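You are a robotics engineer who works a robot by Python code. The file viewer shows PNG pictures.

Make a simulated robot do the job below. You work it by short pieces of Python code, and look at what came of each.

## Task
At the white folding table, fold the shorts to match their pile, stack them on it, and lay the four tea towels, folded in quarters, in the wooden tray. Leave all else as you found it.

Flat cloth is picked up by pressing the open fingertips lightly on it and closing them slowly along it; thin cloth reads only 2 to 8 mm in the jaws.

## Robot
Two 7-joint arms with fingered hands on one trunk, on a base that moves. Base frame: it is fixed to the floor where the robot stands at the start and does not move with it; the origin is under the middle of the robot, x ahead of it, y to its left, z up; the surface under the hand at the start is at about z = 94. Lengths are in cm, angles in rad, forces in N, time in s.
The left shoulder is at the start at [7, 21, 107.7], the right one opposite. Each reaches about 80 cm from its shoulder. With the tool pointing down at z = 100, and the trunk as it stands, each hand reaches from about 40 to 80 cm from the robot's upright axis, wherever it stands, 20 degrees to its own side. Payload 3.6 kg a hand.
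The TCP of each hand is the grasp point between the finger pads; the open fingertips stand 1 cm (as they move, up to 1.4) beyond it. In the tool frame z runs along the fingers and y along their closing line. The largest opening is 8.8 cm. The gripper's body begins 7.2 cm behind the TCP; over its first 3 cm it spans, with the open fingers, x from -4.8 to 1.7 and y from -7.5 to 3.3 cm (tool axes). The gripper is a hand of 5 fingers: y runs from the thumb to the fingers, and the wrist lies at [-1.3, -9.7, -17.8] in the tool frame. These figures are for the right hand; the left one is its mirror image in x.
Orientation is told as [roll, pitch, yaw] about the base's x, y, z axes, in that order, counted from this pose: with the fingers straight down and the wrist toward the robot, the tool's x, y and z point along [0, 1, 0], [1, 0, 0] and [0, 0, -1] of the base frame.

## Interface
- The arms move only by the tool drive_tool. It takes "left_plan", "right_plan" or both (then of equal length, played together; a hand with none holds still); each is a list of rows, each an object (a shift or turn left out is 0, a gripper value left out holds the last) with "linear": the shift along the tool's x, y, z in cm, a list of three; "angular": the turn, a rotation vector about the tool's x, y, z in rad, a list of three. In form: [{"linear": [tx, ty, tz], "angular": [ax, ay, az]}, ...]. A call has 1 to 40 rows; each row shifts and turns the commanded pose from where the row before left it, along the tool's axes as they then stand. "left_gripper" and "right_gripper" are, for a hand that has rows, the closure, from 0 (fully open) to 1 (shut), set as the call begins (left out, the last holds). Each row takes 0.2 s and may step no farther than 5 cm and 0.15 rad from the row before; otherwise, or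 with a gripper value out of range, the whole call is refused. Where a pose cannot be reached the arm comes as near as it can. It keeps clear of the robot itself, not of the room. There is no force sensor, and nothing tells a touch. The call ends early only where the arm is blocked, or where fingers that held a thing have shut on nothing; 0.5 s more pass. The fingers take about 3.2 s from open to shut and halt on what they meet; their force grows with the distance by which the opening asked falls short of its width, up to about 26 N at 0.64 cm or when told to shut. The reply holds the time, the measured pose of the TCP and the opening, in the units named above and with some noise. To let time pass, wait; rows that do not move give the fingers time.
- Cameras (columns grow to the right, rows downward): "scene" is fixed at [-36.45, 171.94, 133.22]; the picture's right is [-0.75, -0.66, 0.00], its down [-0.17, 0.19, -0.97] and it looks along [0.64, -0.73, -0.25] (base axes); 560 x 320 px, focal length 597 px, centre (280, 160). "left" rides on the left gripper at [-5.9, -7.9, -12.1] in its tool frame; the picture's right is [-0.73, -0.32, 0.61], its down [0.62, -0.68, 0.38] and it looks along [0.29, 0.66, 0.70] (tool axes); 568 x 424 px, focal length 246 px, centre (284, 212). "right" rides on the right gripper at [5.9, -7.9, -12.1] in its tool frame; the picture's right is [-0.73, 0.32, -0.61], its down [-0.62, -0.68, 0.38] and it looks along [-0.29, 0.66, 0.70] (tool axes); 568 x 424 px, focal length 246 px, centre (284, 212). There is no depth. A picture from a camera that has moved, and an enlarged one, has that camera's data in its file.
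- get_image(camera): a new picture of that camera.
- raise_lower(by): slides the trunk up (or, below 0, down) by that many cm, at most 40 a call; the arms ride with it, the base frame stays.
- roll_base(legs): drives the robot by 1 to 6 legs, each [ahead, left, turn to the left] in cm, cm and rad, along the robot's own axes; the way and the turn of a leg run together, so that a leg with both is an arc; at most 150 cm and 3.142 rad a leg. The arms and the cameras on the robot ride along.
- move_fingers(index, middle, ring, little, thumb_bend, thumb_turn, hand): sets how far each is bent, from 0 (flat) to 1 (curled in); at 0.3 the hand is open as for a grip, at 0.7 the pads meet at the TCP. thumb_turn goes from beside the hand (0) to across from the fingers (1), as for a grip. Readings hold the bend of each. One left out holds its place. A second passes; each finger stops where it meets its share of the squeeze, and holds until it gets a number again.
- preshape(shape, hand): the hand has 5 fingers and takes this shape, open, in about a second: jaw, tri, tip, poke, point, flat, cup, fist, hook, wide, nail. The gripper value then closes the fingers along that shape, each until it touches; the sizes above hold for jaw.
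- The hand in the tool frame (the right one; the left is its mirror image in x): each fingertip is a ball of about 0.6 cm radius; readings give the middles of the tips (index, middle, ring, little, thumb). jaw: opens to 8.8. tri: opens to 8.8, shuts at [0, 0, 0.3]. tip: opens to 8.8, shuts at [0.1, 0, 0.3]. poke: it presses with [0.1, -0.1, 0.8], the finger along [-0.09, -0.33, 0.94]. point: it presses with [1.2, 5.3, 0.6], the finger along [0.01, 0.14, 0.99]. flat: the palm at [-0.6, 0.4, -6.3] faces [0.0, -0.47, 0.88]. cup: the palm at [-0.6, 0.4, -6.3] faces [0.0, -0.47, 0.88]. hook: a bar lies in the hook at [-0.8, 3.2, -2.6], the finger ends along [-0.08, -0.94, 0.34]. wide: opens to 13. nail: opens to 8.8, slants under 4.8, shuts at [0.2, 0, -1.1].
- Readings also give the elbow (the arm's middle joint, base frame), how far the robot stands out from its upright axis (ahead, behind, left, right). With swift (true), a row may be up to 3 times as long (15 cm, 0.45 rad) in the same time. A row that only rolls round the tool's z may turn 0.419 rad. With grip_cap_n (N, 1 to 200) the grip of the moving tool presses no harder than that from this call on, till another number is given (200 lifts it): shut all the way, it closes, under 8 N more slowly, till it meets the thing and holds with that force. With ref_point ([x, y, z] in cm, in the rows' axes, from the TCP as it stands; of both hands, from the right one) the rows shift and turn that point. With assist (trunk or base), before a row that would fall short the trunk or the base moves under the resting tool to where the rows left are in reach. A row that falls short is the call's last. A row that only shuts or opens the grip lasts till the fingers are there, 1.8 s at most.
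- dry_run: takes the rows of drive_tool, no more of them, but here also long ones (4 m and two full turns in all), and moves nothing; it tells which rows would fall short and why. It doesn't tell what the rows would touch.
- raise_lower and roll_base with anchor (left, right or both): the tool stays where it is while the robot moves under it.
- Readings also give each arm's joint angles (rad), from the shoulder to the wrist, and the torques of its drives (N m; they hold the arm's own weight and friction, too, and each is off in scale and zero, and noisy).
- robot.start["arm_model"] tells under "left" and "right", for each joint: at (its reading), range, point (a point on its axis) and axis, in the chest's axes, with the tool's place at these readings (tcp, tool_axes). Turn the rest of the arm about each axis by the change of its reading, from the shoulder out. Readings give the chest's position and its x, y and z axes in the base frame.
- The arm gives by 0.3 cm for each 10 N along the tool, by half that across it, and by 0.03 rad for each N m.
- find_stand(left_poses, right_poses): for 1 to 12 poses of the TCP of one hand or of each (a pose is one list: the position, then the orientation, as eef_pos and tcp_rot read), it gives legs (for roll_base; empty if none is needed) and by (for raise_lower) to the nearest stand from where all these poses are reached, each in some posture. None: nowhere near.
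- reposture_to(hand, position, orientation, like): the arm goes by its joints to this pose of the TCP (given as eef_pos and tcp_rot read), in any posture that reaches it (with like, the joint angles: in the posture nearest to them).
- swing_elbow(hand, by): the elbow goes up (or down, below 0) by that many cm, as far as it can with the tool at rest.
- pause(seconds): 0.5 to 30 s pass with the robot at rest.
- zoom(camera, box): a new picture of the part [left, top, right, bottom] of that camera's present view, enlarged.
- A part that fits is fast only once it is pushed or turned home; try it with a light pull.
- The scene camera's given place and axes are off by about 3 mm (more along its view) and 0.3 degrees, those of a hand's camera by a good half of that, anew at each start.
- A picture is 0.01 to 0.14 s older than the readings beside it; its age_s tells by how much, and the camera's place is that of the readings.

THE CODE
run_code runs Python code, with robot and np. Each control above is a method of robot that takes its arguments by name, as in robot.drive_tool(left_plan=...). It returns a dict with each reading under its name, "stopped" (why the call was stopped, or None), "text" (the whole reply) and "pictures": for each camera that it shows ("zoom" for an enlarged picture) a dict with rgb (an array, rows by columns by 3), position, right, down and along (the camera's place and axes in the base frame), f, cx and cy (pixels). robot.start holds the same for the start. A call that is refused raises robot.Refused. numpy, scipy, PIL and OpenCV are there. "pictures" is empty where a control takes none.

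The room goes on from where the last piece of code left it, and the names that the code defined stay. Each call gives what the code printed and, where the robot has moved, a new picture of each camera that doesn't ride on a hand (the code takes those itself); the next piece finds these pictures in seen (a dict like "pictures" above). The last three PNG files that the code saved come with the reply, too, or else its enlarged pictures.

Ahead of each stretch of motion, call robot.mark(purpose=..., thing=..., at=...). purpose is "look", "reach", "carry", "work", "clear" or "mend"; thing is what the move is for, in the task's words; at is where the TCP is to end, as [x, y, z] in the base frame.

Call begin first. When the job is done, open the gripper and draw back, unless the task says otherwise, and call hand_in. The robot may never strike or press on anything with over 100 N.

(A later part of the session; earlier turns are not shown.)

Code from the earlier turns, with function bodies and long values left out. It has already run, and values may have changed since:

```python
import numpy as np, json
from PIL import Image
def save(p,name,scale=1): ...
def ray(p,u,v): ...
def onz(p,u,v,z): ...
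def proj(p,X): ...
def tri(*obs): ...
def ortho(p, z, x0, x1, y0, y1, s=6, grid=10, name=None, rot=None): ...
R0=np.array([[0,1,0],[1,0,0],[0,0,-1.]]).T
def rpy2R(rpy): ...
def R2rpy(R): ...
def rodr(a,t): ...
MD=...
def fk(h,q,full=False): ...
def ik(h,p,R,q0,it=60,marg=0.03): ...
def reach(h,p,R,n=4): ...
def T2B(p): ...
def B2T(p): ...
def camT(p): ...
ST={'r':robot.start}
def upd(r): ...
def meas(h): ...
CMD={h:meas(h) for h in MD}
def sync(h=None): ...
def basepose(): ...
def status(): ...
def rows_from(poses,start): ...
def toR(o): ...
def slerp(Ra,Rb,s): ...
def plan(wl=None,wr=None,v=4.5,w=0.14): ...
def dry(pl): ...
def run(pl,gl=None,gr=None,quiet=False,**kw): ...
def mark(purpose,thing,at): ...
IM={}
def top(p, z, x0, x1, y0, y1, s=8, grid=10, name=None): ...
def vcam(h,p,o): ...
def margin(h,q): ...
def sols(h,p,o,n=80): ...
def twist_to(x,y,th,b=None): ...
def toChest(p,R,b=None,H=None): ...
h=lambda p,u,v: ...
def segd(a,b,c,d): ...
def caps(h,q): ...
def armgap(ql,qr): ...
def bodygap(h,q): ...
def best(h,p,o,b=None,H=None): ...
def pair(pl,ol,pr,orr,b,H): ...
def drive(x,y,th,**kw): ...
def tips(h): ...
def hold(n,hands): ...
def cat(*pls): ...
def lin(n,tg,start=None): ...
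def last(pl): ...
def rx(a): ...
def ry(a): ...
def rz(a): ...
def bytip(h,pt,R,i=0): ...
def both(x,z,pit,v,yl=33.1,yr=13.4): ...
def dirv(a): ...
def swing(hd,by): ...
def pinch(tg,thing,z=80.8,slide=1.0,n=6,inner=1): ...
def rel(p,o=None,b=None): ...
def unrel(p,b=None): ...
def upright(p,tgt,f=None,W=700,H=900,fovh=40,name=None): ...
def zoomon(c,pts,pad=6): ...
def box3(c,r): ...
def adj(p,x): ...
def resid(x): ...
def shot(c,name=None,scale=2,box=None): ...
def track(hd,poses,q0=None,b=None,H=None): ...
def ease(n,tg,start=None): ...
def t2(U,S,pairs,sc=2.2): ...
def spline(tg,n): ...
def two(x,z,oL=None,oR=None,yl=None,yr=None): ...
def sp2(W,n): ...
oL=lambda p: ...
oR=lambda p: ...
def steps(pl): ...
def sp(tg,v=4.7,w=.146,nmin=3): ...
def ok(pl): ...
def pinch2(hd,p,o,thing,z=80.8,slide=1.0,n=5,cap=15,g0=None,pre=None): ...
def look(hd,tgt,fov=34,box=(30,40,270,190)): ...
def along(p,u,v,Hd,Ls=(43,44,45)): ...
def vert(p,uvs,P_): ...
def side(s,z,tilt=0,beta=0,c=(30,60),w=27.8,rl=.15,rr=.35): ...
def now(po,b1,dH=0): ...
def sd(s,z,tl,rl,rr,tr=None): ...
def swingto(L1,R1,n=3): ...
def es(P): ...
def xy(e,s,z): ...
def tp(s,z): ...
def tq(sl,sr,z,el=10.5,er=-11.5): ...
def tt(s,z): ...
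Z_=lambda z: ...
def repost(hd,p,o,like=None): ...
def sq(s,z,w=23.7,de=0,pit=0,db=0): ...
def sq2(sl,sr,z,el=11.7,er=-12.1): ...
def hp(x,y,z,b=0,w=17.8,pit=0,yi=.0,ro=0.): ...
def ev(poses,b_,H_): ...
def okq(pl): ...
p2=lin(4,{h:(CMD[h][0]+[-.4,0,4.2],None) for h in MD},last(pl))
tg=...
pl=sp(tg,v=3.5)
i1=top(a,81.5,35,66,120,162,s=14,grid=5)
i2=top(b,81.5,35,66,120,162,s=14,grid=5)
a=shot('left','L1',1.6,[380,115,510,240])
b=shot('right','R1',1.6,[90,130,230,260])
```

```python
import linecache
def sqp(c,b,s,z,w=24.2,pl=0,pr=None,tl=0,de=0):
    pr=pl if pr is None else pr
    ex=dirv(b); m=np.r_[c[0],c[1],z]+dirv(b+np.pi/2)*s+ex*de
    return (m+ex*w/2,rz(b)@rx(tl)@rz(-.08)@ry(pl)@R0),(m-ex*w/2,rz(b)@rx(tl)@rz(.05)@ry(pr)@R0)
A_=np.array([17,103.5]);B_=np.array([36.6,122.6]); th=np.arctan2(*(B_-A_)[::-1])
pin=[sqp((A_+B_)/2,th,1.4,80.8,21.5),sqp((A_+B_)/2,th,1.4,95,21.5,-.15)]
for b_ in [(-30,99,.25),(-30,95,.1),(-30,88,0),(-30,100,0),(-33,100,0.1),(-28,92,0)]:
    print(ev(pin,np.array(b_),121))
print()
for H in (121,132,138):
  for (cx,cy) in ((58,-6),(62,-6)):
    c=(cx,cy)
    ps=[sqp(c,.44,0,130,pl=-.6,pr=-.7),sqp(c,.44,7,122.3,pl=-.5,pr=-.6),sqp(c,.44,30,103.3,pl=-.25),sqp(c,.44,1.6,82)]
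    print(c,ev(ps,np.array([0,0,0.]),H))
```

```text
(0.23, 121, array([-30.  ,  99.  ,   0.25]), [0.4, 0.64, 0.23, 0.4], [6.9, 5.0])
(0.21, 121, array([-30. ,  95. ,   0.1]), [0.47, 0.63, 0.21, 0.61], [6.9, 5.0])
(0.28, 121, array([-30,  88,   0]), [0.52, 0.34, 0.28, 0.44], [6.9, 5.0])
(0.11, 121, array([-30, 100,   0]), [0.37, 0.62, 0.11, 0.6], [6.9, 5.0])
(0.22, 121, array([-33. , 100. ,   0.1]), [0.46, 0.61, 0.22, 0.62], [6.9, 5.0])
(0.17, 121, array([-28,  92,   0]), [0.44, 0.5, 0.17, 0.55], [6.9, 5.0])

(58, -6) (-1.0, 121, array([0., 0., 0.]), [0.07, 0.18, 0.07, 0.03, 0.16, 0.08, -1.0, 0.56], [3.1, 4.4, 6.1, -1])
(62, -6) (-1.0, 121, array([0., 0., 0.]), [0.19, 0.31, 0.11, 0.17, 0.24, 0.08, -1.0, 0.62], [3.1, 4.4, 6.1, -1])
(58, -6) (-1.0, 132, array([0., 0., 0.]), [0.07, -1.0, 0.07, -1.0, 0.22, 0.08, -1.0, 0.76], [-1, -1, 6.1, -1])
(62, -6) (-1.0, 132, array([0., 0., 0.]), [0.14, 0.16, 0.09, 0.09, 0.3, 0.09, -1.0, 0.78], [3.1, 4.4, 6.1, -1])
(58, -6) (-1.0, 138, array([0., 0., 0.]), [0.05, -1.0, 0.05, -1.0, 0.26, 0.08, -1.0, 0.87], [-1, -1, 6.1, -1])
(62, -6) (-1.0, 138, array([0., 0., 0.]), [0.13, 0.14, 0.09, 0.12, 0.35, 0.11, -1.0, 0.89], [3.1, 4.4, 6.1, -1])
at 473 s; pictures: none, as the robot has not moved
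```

```python
def mg(hd,po,H,b=np.zeros(3)): return round(float(best(hd,*po,b,H)[1]),2)
for c in ((56,2),(58,2),(56,6)):
  for bb in (.3,.5):
    print(c,bb)
    for s_,z_ in ((0,130),(7,122.3),(15,116.3),(30,103.3),(15,96),(1.6,82)):
        row=[]
        for p_ in (0,-.3,-.6,-.9):
            L_,R_=sqp(c,bb,s_,z_,pl=p_); row.append((p_,mg('left',L_,121),mg('right',R_,121)))
        print('  ',s_,z_,row)
```

```text
(56, 2) 0.3
   0 130 [(0, 0.03, 0.15), (-0.3, 0.19, 0.27), (-0.6, 0.16, 0.22), (-0.9, 0.04, 0.04)]
   7 122.3 [(0, 0.16, 0.21), (-0.3, 0.23, 0.18), (-0.6, 0.12, 0.06), (-0.9, 0.03, 0.05)]
   15 116.3 [(0, 0.26, 0.17), (-0.3, 0.28, 0.07), (-0.6, 0.15, 0.08), (-0.9, 0.11, 0.06)]
   30 103.3 [(0, 0.42, -1.0), (-0.3, 0.48, -1.0), (-0.6, 0.45, -1.0), (-0.9, 0.48, 0.06)]
   15 96 [(0, 0.43, 0.12), (-0.3, 0.33, 0.06), (-0.6, 0.29, 0.16), (-0.9, 0.66, 0.48)]
   1.6 82 [(0, 0.53, 0.33), (-0.3, 0.43, 0.38), (-0.6, 0.44, 0.57), (-0.9, 0.44, 0.73)]
(56, 2) 0.5
   0 130 [(0, 0.03, 0.21), (-0.3, 0.04, 0.44), (-0.6, 0.05, 0.24), (-0.9, 0.06, 0.07)]
   7 122.3 [(0, 0.06, 0.32), (-0.3, 0.05, 0.28), (-0.6, 0.07, 0.08), (-0.9, 0.06, -1.0)]
   15 116.3 [(0, 0.12, 0.3), (-0.3, 0.06, 0.18), (-0.6, 0.06, 0.05), (-0.9, 0.06, -1.0)]
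   30 103.3 [(0, 0.25, 0.11), (-0.3, 0.18, 0.05), (-0.6, 0.07, 0.07), (-0.9, 0.25, 0.22)]
   15 96 [(0, 0.3, 0.23), (-0.3, 0.07, 0.04), (-0.6, 0.03, 0.23), (-0.9, 0.37, 0.31)]
   1.6 82 [(0, 0.46, 0.52), (-0.3, 0.25, 0.51), (-0.6, 0.37, 0.56), (-0.9, 0.32, 0.72)]
(58, 2) 0.3
   0 130 [(0, -1.0, 0.16), (-0.3, 0.21, 0.3), (-0.6, 0.22, 0.26), (-0.9, 0.09, 0.09)]
   7 122.3 [(0, 0.17, 0.23), (-0.3, 0.27, 0.21), (-0.6, 0.18, 0.07), (-0.9, 0.03, 0.04)]
   15 116.3 [(0, 0.28, 0.2), (-0.3, 0.32, 0.07), (-0.6, 0.2, 0.09), (-0.9, 0.16, 0.07)]
   30 103.3 [(0, 0.45, -1.0), (-0.3, 0.51, -1.0), (-0.6, 0.48, -1.0), (-0.9, 0.55, 0.06)]
   15 96 [(0, 0.46, 0.18), (-0.3, 0.38, 0.07), (-0.6, 0.32, 0.17), (-0.9, 0.64, 0.47)]
   1.6 82 [(0, 0.43, 0.39), (-0.3, 0.51, 0.39), (-0.6, 0.5, 0.62), (-0.9, 0.42, 0.78)]
(58, 2) 0.5
   0 130 [(0, -1.0, 0.22), (-0.3, 0.07, 0.46), (-0.6, 0.07, 0.31), (-0.9, 0.07, 0.13)]
   7 122.3 [(0, 0.07, 0.34), (-0.3, 0.08, 0.34), (-0.6, 0.06, 0.14), (-0.9, 0.06, -1.0)]
   15 116.3 [(0, 0.14, 0.33), (-0.3, 0.08, 0.24), (-0.6, 0.05, 0.05), (-0.9, 0.07, 0.03)]
   30 103.3 [(0, 0.29, 0.14), (-0.3, 0.21, 0.09), (-0.6, 0.09, 0.06), (-0.9, 0.32, 0.25)]
   15 96 [(0, 0.34, 0.29), (-0.3, 0.12, 0.08), (-0.6, 0.06, 0.27), (-0.9, 0.39, 0.35)]
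   1.6 82 [(0, 0.47, 0.55), (-0.3, 0.33, 0.57), (-0.6, 0.38, 0.62), (-0.9, 0.29, 0.77)]
(56, 6) 0.3
   0 130 [(0, 0.03, 0.14), (-0.3, 0.21, 0.25), (-0.6, 0.19, 0.16), (-0.9, 0.06, 0.05)]
   7 122.3 [(0, 0.18, 0.19), (-0.3, 0.27, 0.15), (-0.6, 0.17, 0.08), (-0.9, 0.04, 0.08)]
   15 116.3 [(0, 0.29, 0.15), (-0.3, 0.33, 0.07), (-0.6, 0.23, 0.08), (-0.9, 0.19, 0.04)]
   30 103.3 [(0, 0.46, -1.0), (-0.3, 0.57, -1.0), (-0.6, 0.54, -1.0), (-0.9, 0.53, -1.0)]
   15 96 [(0, 0.48, 0.13), (-0.3, 0.41, 0.07), (-0.6, 0.36, 0.14), (-0.9, 0.71, 0.38)]
   1.6 82 [(0, 0.58, 0.3), (-0.3, 0.45, 0.34), (-0.6, 0.5, 0.64), (-0.9, 0.52, 0.71)]
(56, 6) 0.5
   0 130 [(0, 0.03, 0.22), (-0.3, 0.07, 0.43), (-0.6, 0.06, 0.29), (-0.9, 0.06, 0.11)]
   7 122.3 [(0, 0.08, 0.31), (-0.3, 0.08, 0.35), (-0.6, 0.07, 0.16), (-0.9, 0.05, 0.03)]
   15 116.3 [(0, 0.14, 0.27), (-0.3, 0.09, 0.16), (-0.6, 0.04, 0.05), (-0.9, 0.05, 0.04)]
   30 103.3 [(0, 0.3, -1.0), (-0.3, 0.28, -1.0), (-0.6, 0.21, -1.0), (-0.9, 0.29, 0.16)]
   15 96 [(0, 0.35, 0.23), (-0.3, 0.15, 0.05), (-0.6, 0.09, 0.28), (-0.9, 0.45, 0.41)]
   1.6 82 [(0, 0.48, 0.5), (-0.3, 0.28, 0.5), (-0.6, 0.43, 0.61), (-0.9, 0.39, 0.77)]
at 473 s; pictures: none, as the robot has not moved
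```

```python
mark('reach','red tea towel',[33,121,95])
drive(-30,95,.1)
a=shot('left','L1',1.6); b=shot('right','R1',1.6)
i1=top(a,80.2,4,44,96,140,s=18,grid=5); i2=top(b,80.2,4,44,96,140,s=18,grid=5)
Image.fromarray(np.hstack([i1,i2])).save('T1.png')
```

```text
t 475.6 stopped None base [-30.57  95.65   0.1 ] H 121.12 out [61.0, 27.0, 51.0, 41.0]
  left [ 22.17 120.14 106.12] [0.   0.05 0.02] w 5.14 err [0. 0. 0.] q [ 2.03  0.89 -2.04  1.93  1.28 -1.04  1.06] elb [ -8.   140.87 129.4 ]
  right [ 22.61  94.12 106.01] [0.   0.05 0.07] w 5.08 err [0. 0. 0.] q [ 1.96  0.52 -1.93  1.92  1.23 -1.22  1.52] elb [  5.91  64.71 130.9 ]
at 476 s; pictures: scene, L1.png, R1.png, T1.png
```

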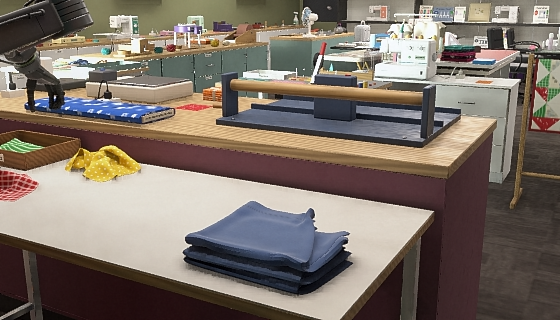

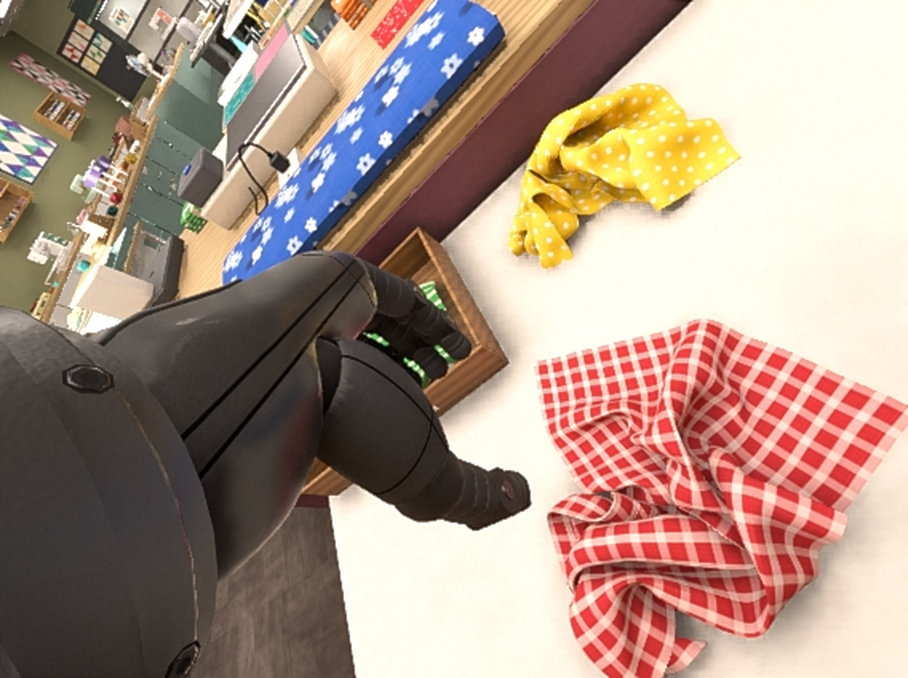

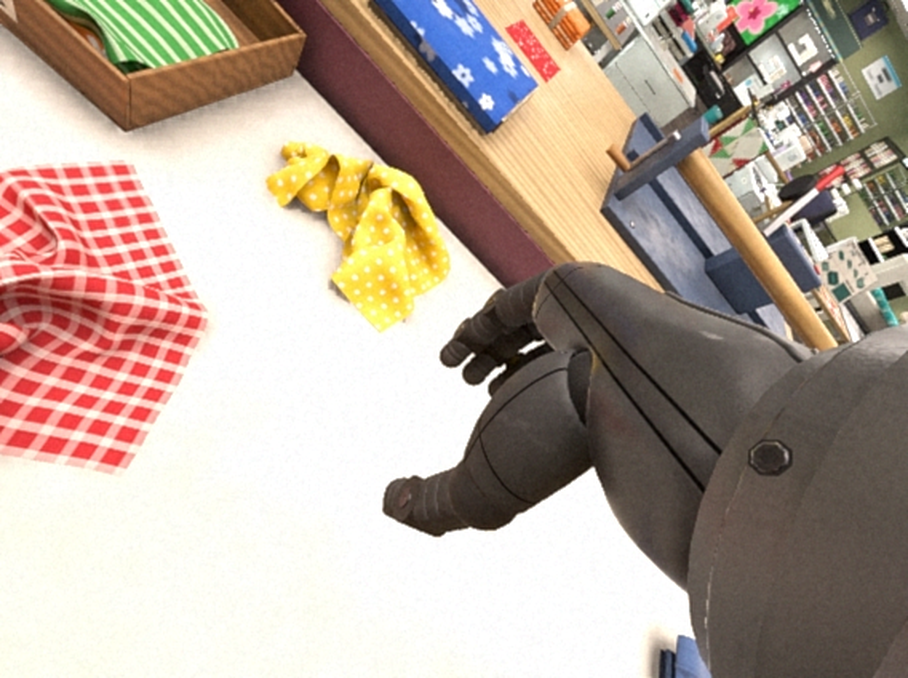

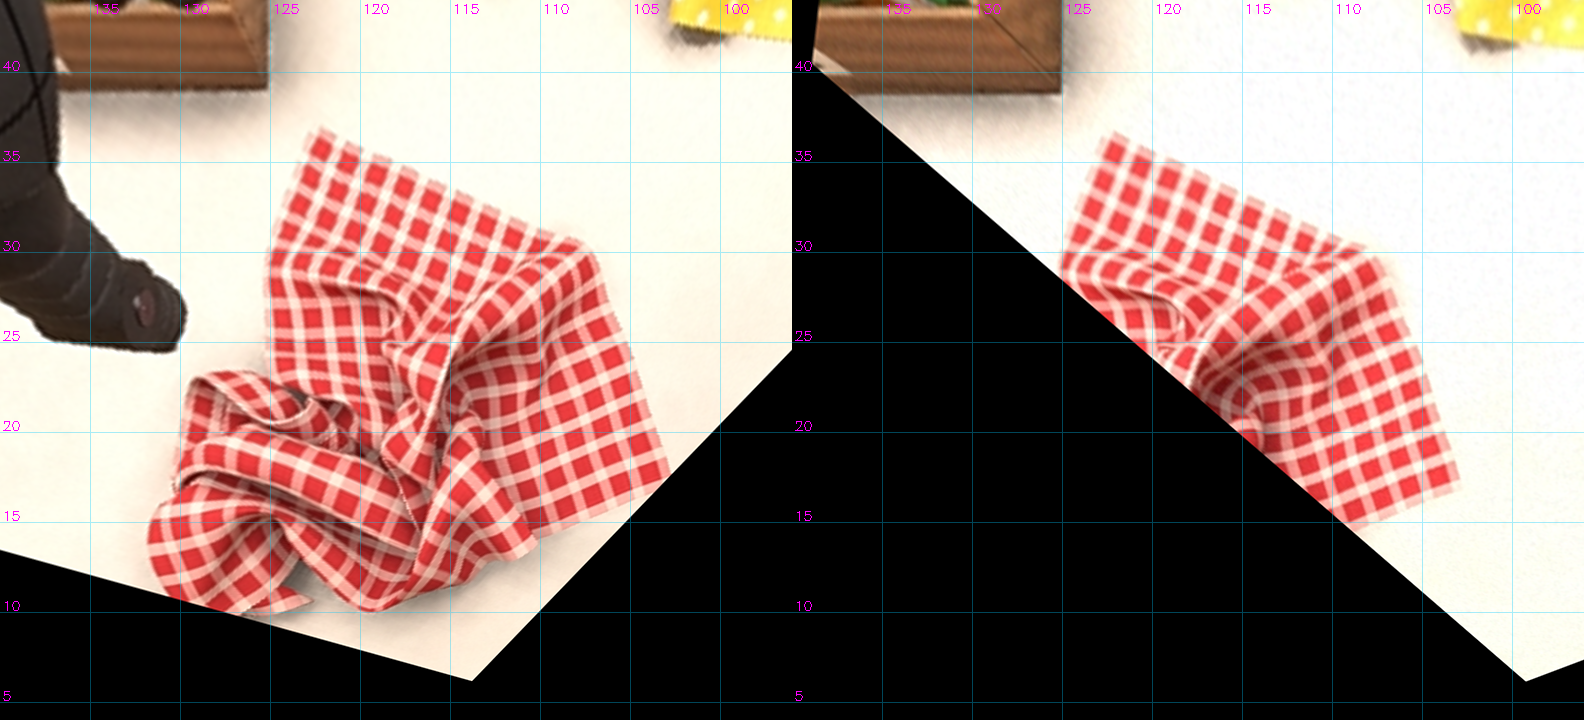

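```python
A_=np.array([16.9,102.8,0]);B_=np.array([36.8,122.1,0]); hA,hB=.31,1.14
gL=B_-3.5*dirv(hB)+2.2*dirv(hB+np.pi/2); gR=A_+3.5*dirv(hA)+1.9*dirv(hA+np.pi/2)
OL=rpy2R([0,0,.8]); OR=rpy2R([0,0,.61])
print(gL,gR,np.linalg.norm(gL-gR))
print(ev([((gL+Z_(z),OL),(gR+Z_(z),OR)) for z in (80.8,86,92)],basepose(),121))
a=sp(dict(left=[([29.5,120.5,97],slerp(CMD['left'][1],OL,.5)),(gL+Z_(86),OL)],right=[([20,100.5,97],slerp(CMD['right'][1],OR,.5)),(gR+Z_(86),OR)]),v=3.6)
if okq(cat(a,lin(2,dict(left=(gL+Z_(80.8),OL),right=(gR+Z_(80.8),OR)),last(a)))):
    mark('reach','red tea towel',gL+Z_(80.8)); run(a,gl=.53,gr=.53)
    a=shot('left','L1',1.6); b=shot('right','R1',1.6)
    i1=top(a,80.15,26,44,112,130,s=40,grid=2); i2=top(b,80.15,10,28,96,114,s=40,grid=2)
    Image.fromarray(np.hstack([i1,i2])).save('T1.png')
```

```text
[ 33.34 119.84   0.  ] [ 19.65 105.68   0.  ] 19.69382907795824
(0.24, 121, array([-30.57,  95.65,   0.1 ]), [0.39, 0.58, 0.31, 0.53, 0.24, 0.53], [5.3, 5.3, 5.3])
t 478.6 stopped None base [-30.57  95.65   0.1 ] H 121.11 out [70.0, 27.0, 36.0, 32.0]
  left [ 33.39 119.92  85.94] [0.01 0.   0.8 ] w 4.09 err [ 0.05  0.08 -0.06] q [ 1.51  0.33 -2.1   1.12  1.04 -1.1   1.82] elb [  3.46 127.14 117.8 ]
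  right [ 19.75 105.84  85.93] [0.   0.   0.61] w 4.09 err [ 0.1   0.16 -0.07] q [ 1.52  0.22 -2.07  1.65  0.72 -0.81  1.42] elb [  9.21  73.82 118.2 ]
at 479 s; pictures: scene, L1.png, R1.png, T1.png
```

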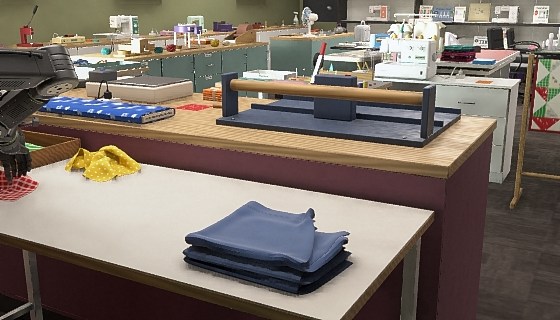

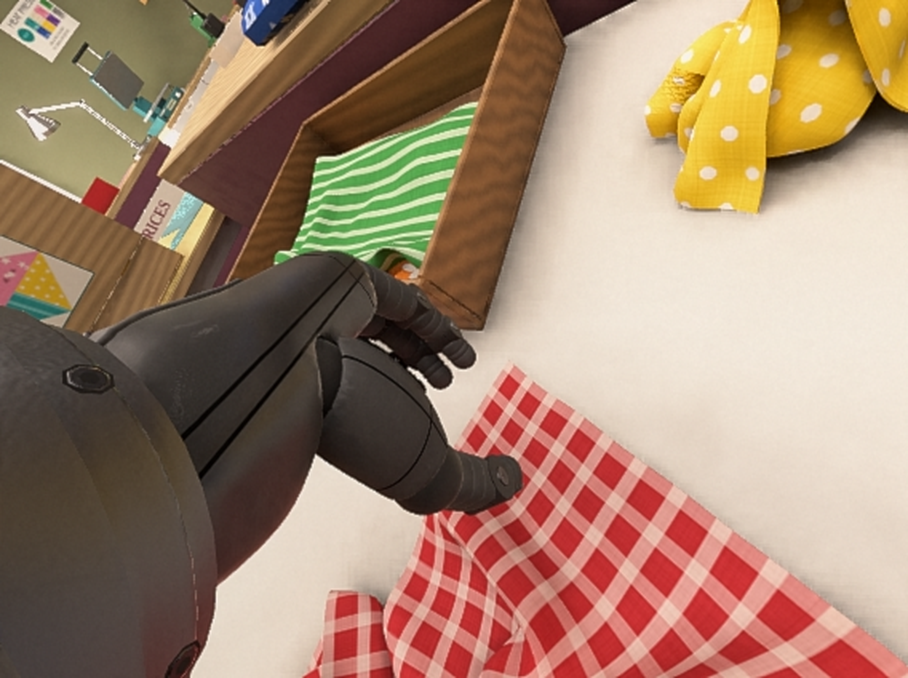

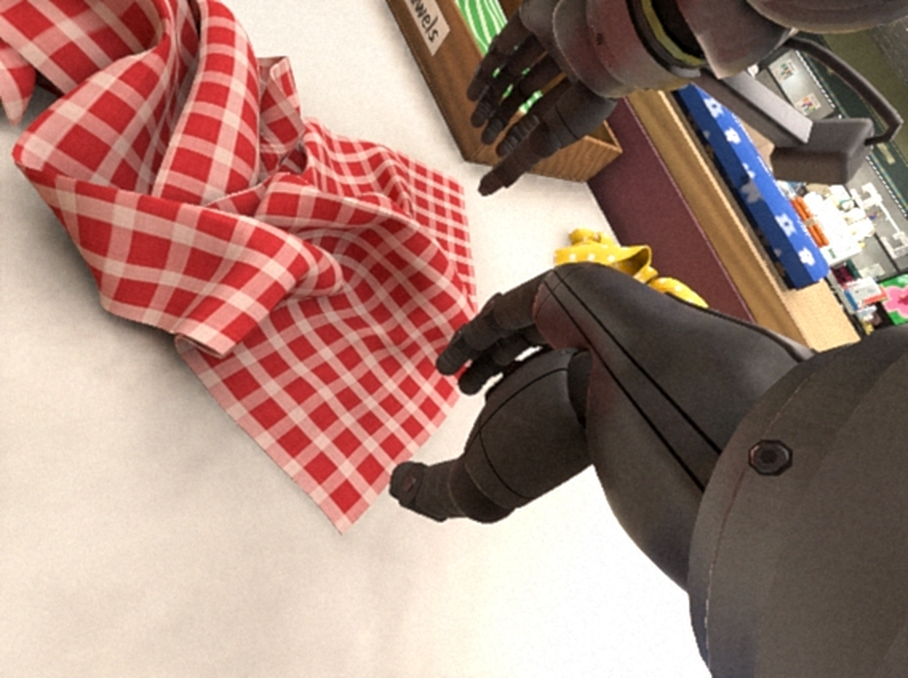

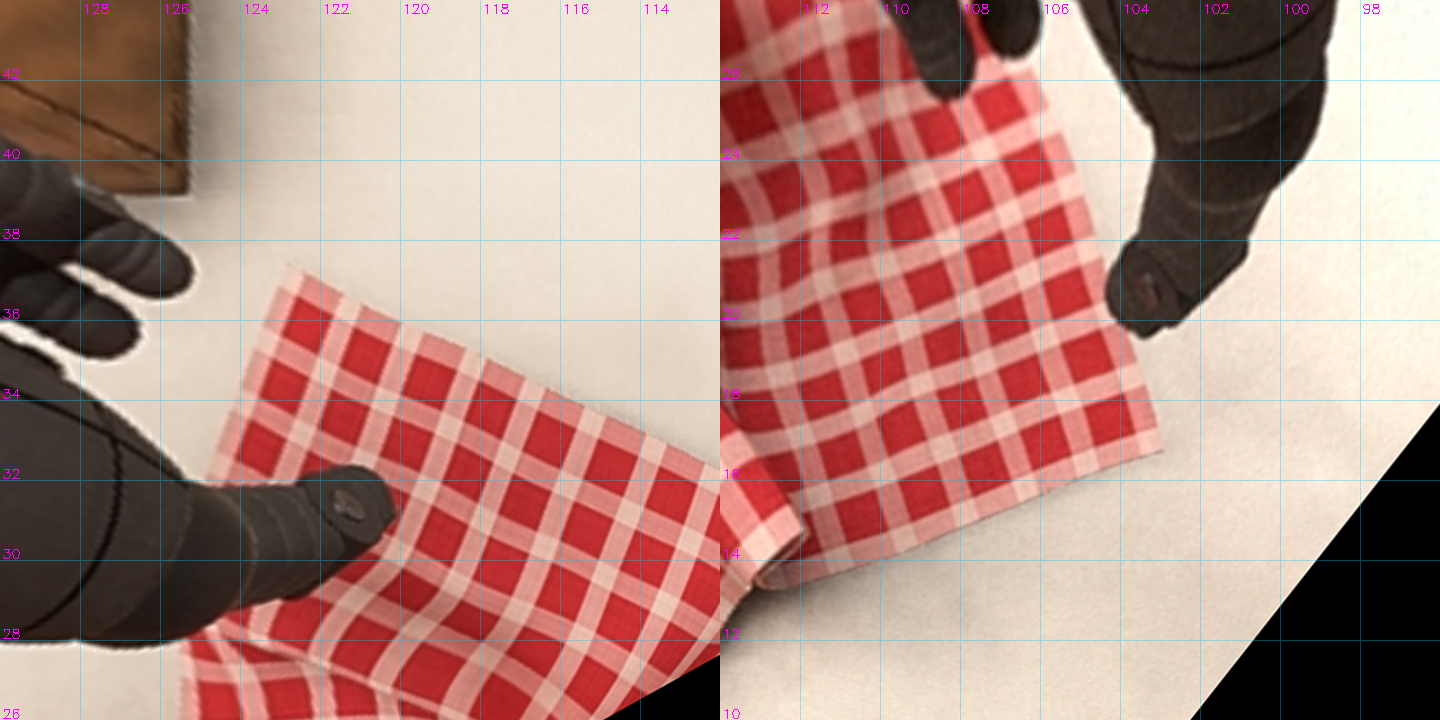

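```python
A_=np.array([16.75,102.95,0]);B_=np.array([37.3,122.6,0]); hA,hB=.32,1.14
gL=B_-3.5*dirv(hB)+2.3*dirv(hB+np.pi/2); gR=A_+3.6*dirv(hA)+2.0*dirv(hA+np.pi/2)
a=ease(4,dict(left=(gL+Z_(82),OL),right=(gR+Z_(82),OR))); a=cat(a,lin(2,dict(left=(gL+Z_(80.8),OL),right=(gR+Z_(80.8),OR)),last(a)))
mark('reach','red tea towel',gL+Z_(80.8))
if run(a):
    def an(P,C,hh,sg): d=np.array(P)-C; return (round(sg*d@dirv(hh),2),round(d@dirv(hh+np.pi/2),2),round(P[2],2))
    print([an(t,B_,hB,-1) for t in tips('left')]); print([an(t,A_,hA,1) for t in tips('right')])
    a=shot('left','L1',1.6); b=shot('right','R1',1.6)
```

```text
t 480.1 stopped None base [-30.57  95.65   0.1 ] H 121.14 out [71.0, 27.0, 34.0, 32.0]
  left [ 33.79 120.45  81.08] [ 0.  -0.   0.8] w 4.17 err [0.04 0.07 0.28] q [ 1.39  0.26 -2.1   0.93  1.   -1.01  1.79] elb [  3.35 125.22 114.1 ]
  right [ 19.58 106.12  81.07] [-0.   -0.    0.61] w 4.13 err [0.04 0.14 0.27] q [ 1.36  0.2  -2.03  1.53  0.61 -0.8   1.38] elb [  8.3   74.33 113.4 ]
[(np.float64(1.01), np.float64(0.88), np.float64(80.76)), (np.float64(0.71), np.float64(2.26), np.float64(80.81)), (np.float64(0.11), np.float64(3.55), np.float64(81.06)), (np.float64(-0.55), np.float64(4.74), np.float64(82.08)), (np.float64(5.94), np.float64(3.25), np.float64(80.79))]
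[(np.float64(6.19), np.float64(3.38), np.float64(80.81)), (np.float64(6.39), np.float64(2.01), np.float64(80.79)), (np.float64(6.88), np.float64(0.67), np.float64(81.07)), (np.float64(7.29), np.float64(-0.33), np.float64(82.13)), (np.float64(1.08), np.float64(1.39), np.float64(80.87))]
at 480 s; pictures: scene, L1.png, R1.png
```

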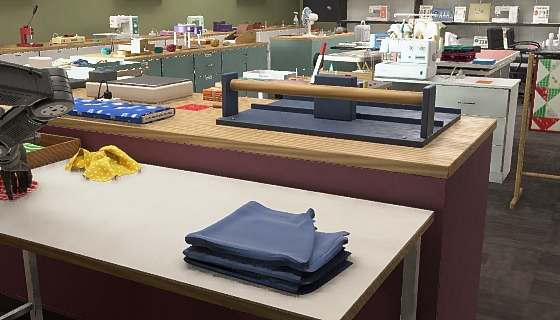

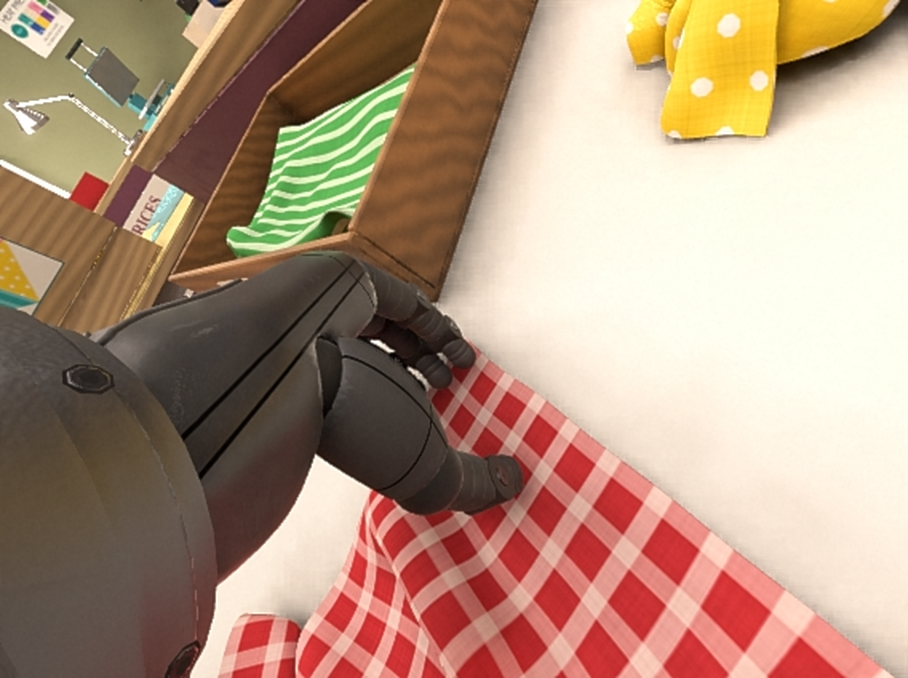

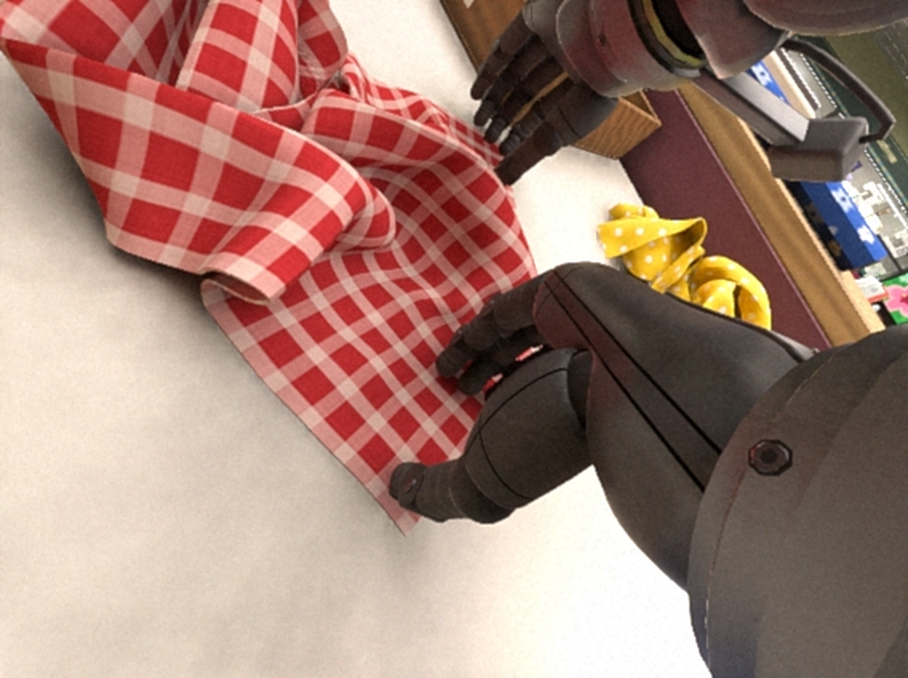

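```python
gL2=gL+.4*dirv(.8); gR2=gR+.8*dirv(.61)
a=lin(8,dict(left=(gL2+Z_(80.8),None),right=(gR2+Z_(80.8),None))); a=cat(a,lin(3,dict(left=(None,None),right=(None,None)),last(a)))
mark('work','red tea towel',gL2+Z_(80.8))
if run(a,gl=1,gr=1,grip_cap_n=200):
    print(ST['r']['left_fingertips'],ST['r']['right_fingertips'])
    mark('carry','red tea towel',gL2+Z_(87))
    run(ease(4,dict(left=(gL2+[-.5,0,87],None),right=(gR2+[-.5,0,87],None))))
    a=shot('left','L1',1.6); b=shot('right','R1',1.6); s=shot('scene','S1',1.6,[0,120,100,220])
```

```text
t 484.9 stopped None base [-30.57  95.65   0.1 ] H 121.12 out [70.0, 27.0, 34.0, 31.0]
  left [ 34.03 120.68  81.09] [ 0.  -0.   0.8] w 0.0 err [0.   0.02 0.29] q [ 1.38  0.26 -2.09  0.9   1.02 -1.    1.77] elb [  3.4  125.01 113.9 ]
  right [ 20.19 106.54  81.13] [-0.   -0.    0.61] w 0.0 err [-0.01  0.1   0.33] q [ 1.36  0.18 -2.02  1.49  0.64 -0.78  1.36] elb [  8.33  74.93 113.4 ]
[[-0.5, 0.25, 0.29], [1.0, -0.08, 0.4], [2.25, -0.04, 0.01], [3.57, -0.02, -0.98], [0.02, -0.76, 0.29]] [[0.63, 0.04, 0.36], [-1.0, 0.17, 0.4], [-2.3, -0.15, 0.06], [-3.57, 0.0, -1.0], [-0.1, -0.97, 0.32]]
t 486.3 stopped None base [-30.57  95.65   0.1 ] H 121.13 out [70.0, 27.0, 37.0, 32.0]
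  left [ 33.56 120.76  86.96] [0.01 0.   0.8 ] w 0.0 err [ 0.03  0.09 -0.04] q [ 1.53  0.35 -2.1   1.13  1.05 -1.1   1.8 ] elb [  3.29 127.79 118.5 ]
  right [ 19.72 106.58  86.96] [0.   0.   0.61] w 0.0 err [ 0.02  0.14 -0.04] q [ 1.49  0.23 -2.    1.65  0.74 -0.86  1.35] elb [  9.07  73.65 117.5 ]
at 486 s; pictures: scene, L1.png, R1.png, S1.png
```

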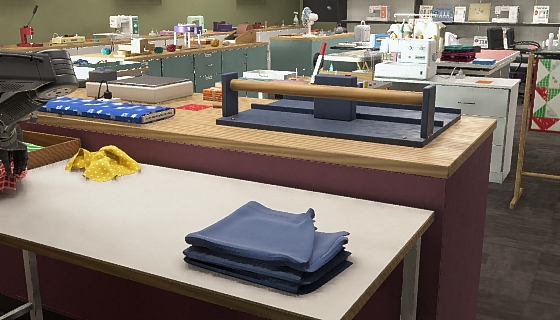

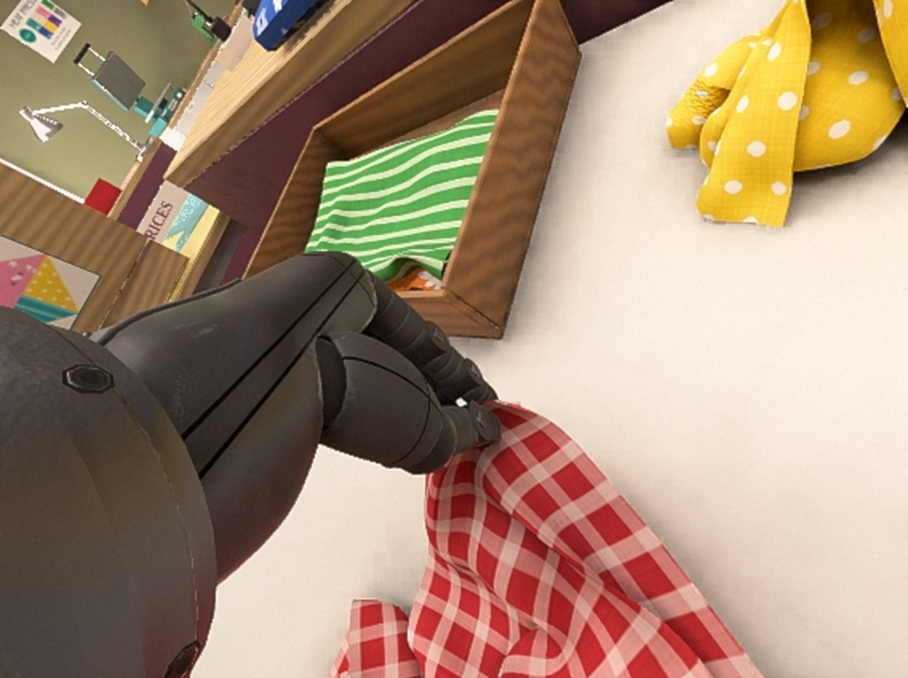

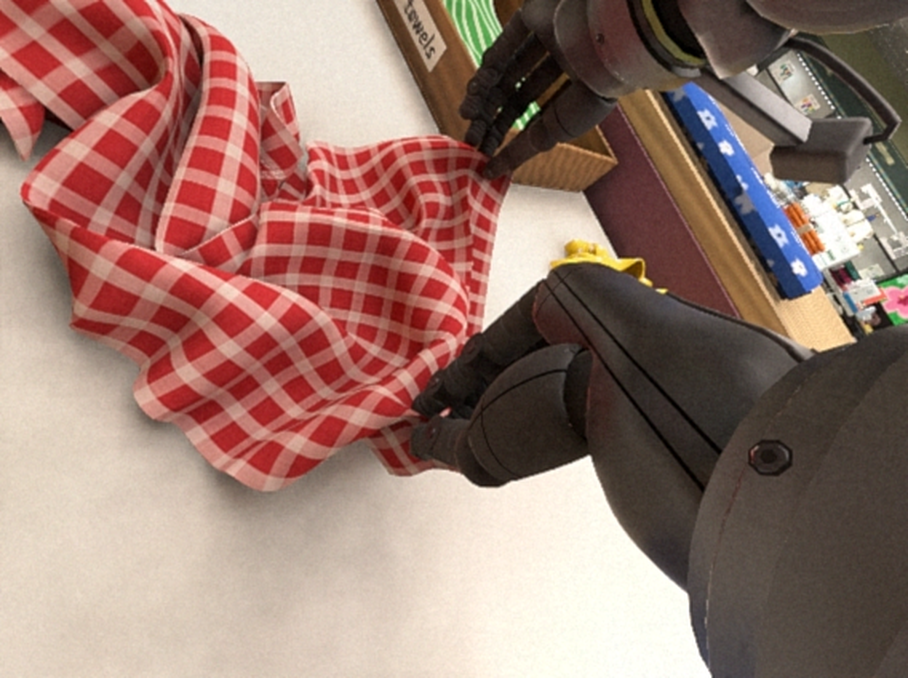

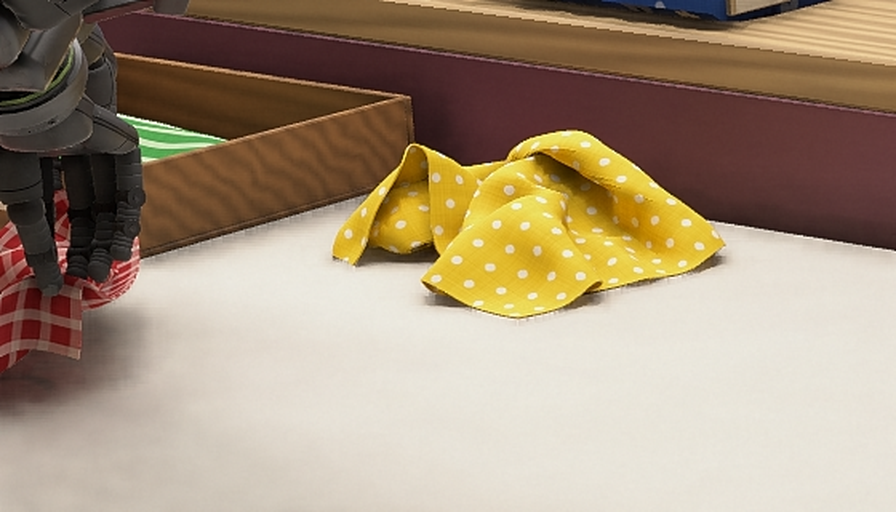

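```python
def sqr(c,b,s,z,w=22.2,pl=0,pr=None,dl=-.3,dr=.25,tl=0,tr=None,de=0):
    pr=pl if pr is None else pr; tr=tl if tr is None else tr
    ex=dirv(b); m=np.r_[c[0],c[1],z]+dirv(b+np.pi/2)*s+ex*de
    return (m+ex*w/2,rz(b)@rx(tl)@ry(pl)@rz(dl)@R0),(m-ex*w/2,rz(b)@rx(tr)@ry(pr)@rz(dr)@R0)
def spW(W,**k): return sp(dict(left=[x[0] for x in W],right=[x[1] for x in W]),**k)
def chk(W,b_=None,H=None):
    r=ev(W,basepose() if b_ is None else np.array(b_,float),H or ST['r']['chest position'][2]); print(r[3],r[4])
W=[sqr((25.5,113),.7,0,100,21,-.1,dl=-.2,dr=.05),sqr((24.5,110),.56,0,115,21.8,-.22,dl=-.27,dr=.15),sqr((24.5,106),.45,0,129.5,22.2,-.35)]
chk(W)
pl=spW(W,v=4)
if okq(pl):
    mark('carry','red tea towel',W[-1][0][0]); run(pl)
    robot.pause(seconds=.6)
    a=shot('left','L1',1.6); b=shot('right','R1',1.6); s=shot('scene','S1',1.6,[0,0,200,220])
```

```text
[0.32, 0.58, 0.29, 0.41, 0.27, 0.45] [5.6, 5.2, 4.3]
t 490.1 stopped None base [-30.57  95.65   0.1 ] H 121.13 out [68.0, 27.0, 37.0, 41.0]
  left [ 34.44 110.7  129.63] [ 0.11 -0.33  0.13] w 0.0 err [-0.06 -0.13  0.13] q [ 2.21  0.36 -1.84  1.32  1.27 -1.23  1.03] elb [ -2.01 127.4  138.2 ]
  right [ 14.66 101.26 129.6 ] [-0.09 -0.34  0.71] w 0.0 err [0.15 0.09 0.1 ] q [ 2.27  0.58 -1.55  2.02  1.41 -1.13  1.02] elb [  0.69  62.77 138.7 ]
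at 492 s; pictures: scene, L1.png, R1.png, S1.png
```

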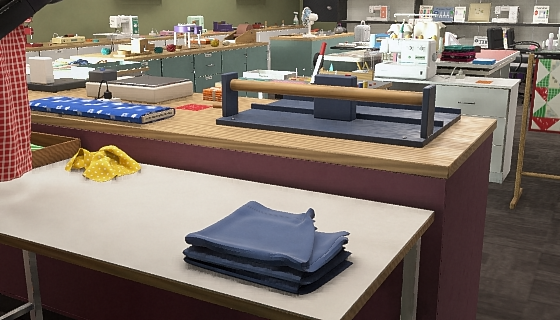

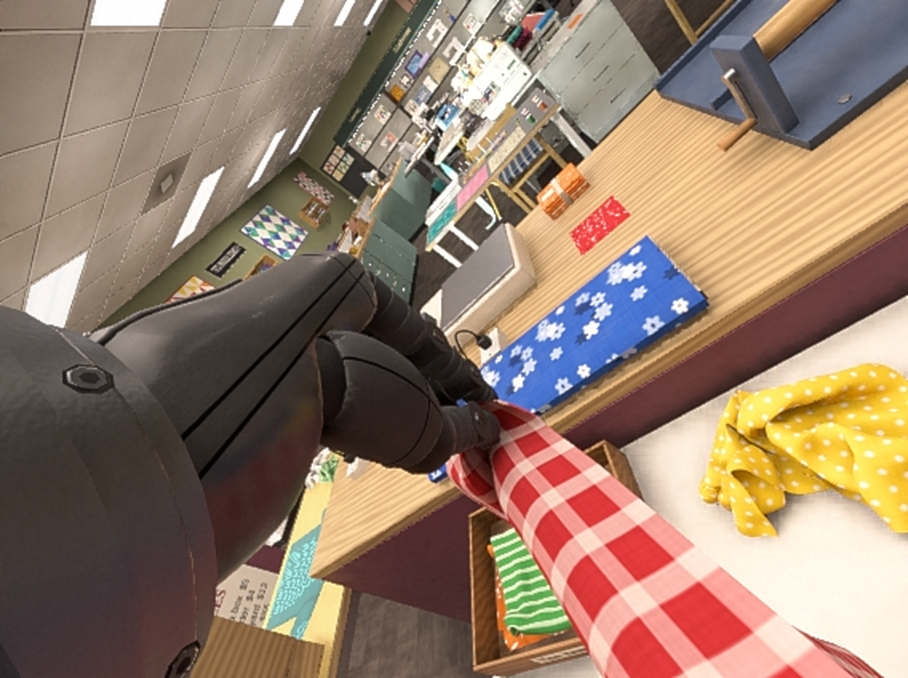

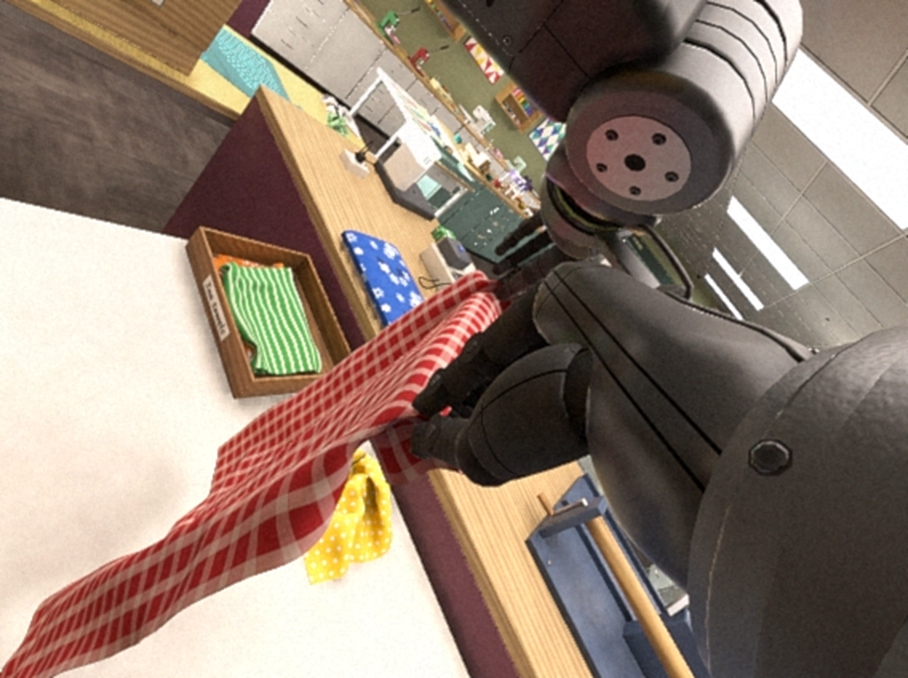

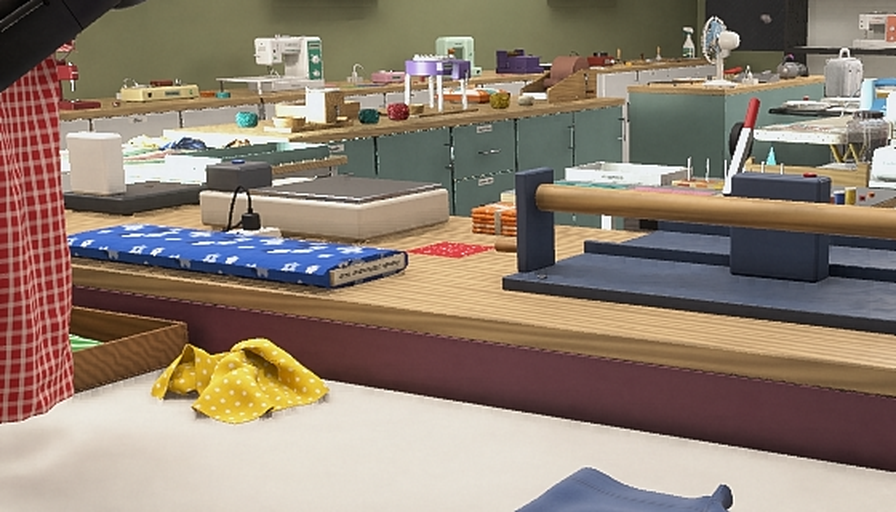

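```python
for c in ((57,-1),(58.5,1),(59,4)):
  for tr in (0,.3):
    W=[sqr(c,.35,0,127,pl=-.35),sqr(c,.35,7,121.5,pl=-.28,pr=-.2,tr=tr*.3),sqr(c,.35,15,115,pl=-.2,pr=-.1,tr=tr*.6),sqr(c,.35,27,103.5,pl=-.1,pr=0,tr=tr),sqr(c,.35,17,98.3,pl=-.1,pr=0,tr=tr*.6),sqr(c,.35,1.6,82)]
    print(c,tr); chk(W,(0,0,0))
```

```text
(57, -1) 0
[0.27, 0.39, 0.3, 0.4, 0.36, 0.36, 0.46, 0.24, 0.45, 0.34, 0.5, 0.59] [4.3, 4.5, 5.2, 6.4, 6.4, 8.3]
(57, -1) 0.3
[0.27, 0.39, 0.3, 0.39, 0.36, 0.41, 0.46, 0.42, 0.45, 0.46, 0.5, 0.59] [4.3, 4.7, 5.8, 7.5, 7.0, 8.3]
(58.5, 1) 0
[0.3, 0.46, 0.34, 0.44, 0.41, 0.38, 0.51, 0.21, 0.5, 0.38, 0.53, 0.6] [4.3, 4.5, 5.2, 6.3, 6.4, 8.3]
(58.5, 1) 0.3
[0.3, 0.46, 0.34, 0.47, 0.41, 0.5, 0.51, 0.37, 0.5, 0.5, 0.53, 0.6] [4.3, 4.7, 5.8, 7.5, 7.0, 8.3]
(59, 4) 0
[0.33, 0.5, 0.37, 0.43, 0.44, 0.37, 0.55, 0.13, 0.55, 0.38, 0.55, 0.58] [4.2, 4.5, 5.2, 6.0, 6.4, 8.3]
(59, 4) 0.3
[0.33, 0.5, 0.37, 0.49, 0.44, 0.49, 0.55, 0.28, 0.55, 0.49, 0.55, 0.58] [4.2, 4.7, 5.8, 7.4, 7.0, 8.3]
at 492 s; pictures: none, as the robot has not moved
```

```python
mark('carry','red tea towel',[33,73,129.5])
drive(-33,78,-.2)
robot.pause(seconds=.6)
a=shot('left','L1',1.6); b=shot('right','R1',1.6); s=shot('scene','S1',1.6,[0,0,280,250])
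```

```text
t 493.8 stopped None base [-32.61  77.77  -0.2 ] H 121.13 out [68.0, 27.0, 36.0, 42.0]
  left [ 33.6   73.66 129.68] [ 0.11 -0.33 -0.17] w 0.0 err [0. 0. 0.] q [ 2.21  0.36 -1.84  1.32  1.27 -1.23  1.03] elb [  3.63 100.5  138.2 ]
  right [ 11.9   70.39 129.58] [-0.09 -0.34  0.42] w 0.0 err [0. 0. 0.] q [ 2.27  0.58 -1.55  2.03  1.41 -1.12  1.02] elb [-12.49  37.79 138.7 ]
at 495 s; pictures: scene, L1.png, R1.png, S1.png
```

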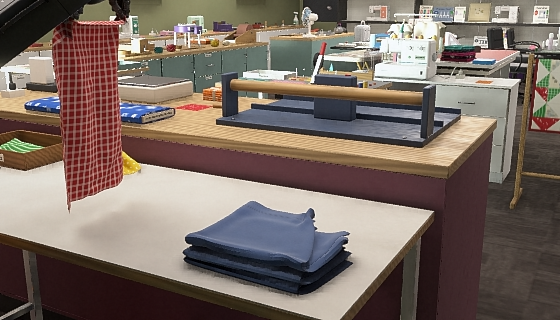

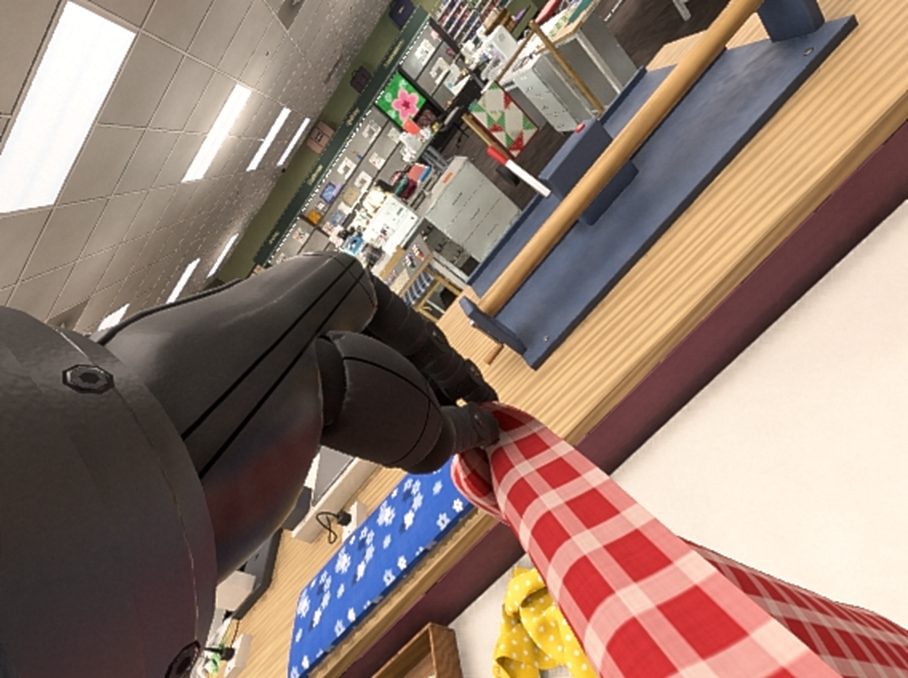

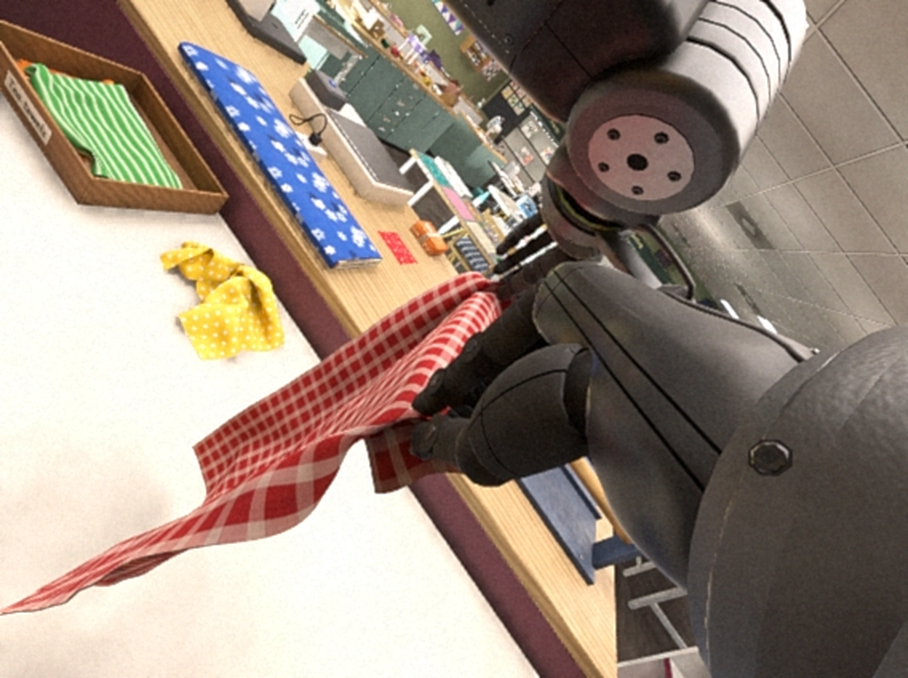

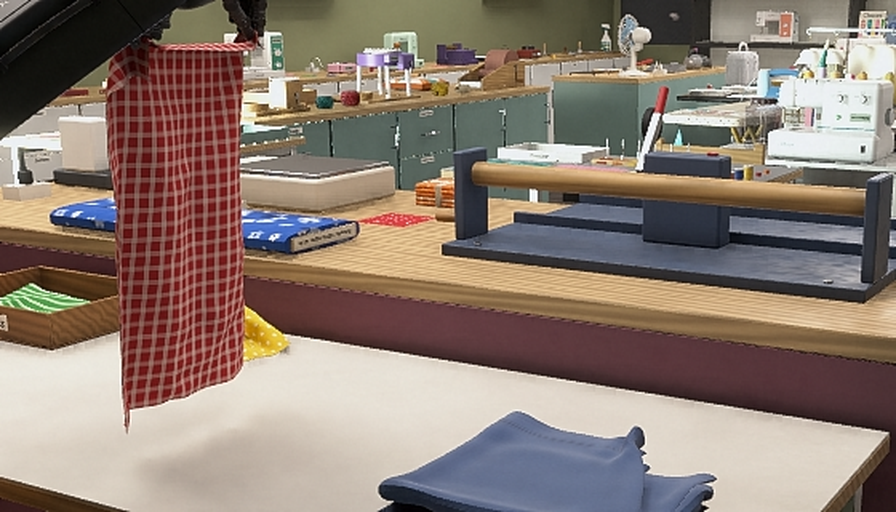

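```python
s=shot('scene','S1',1.6,[40,150,150,225]); b=shot('right','R1',1.6,[0,250,230,410]); IM['S1']=s; IM['R1']=b
print(s['f'],s['rgb'].shape,b['rgb'].shape)
```

```text
2547.7 (320, 560, 3) (424, 568, 3)
at 499 s; pictures: S1.png, R1.png
```

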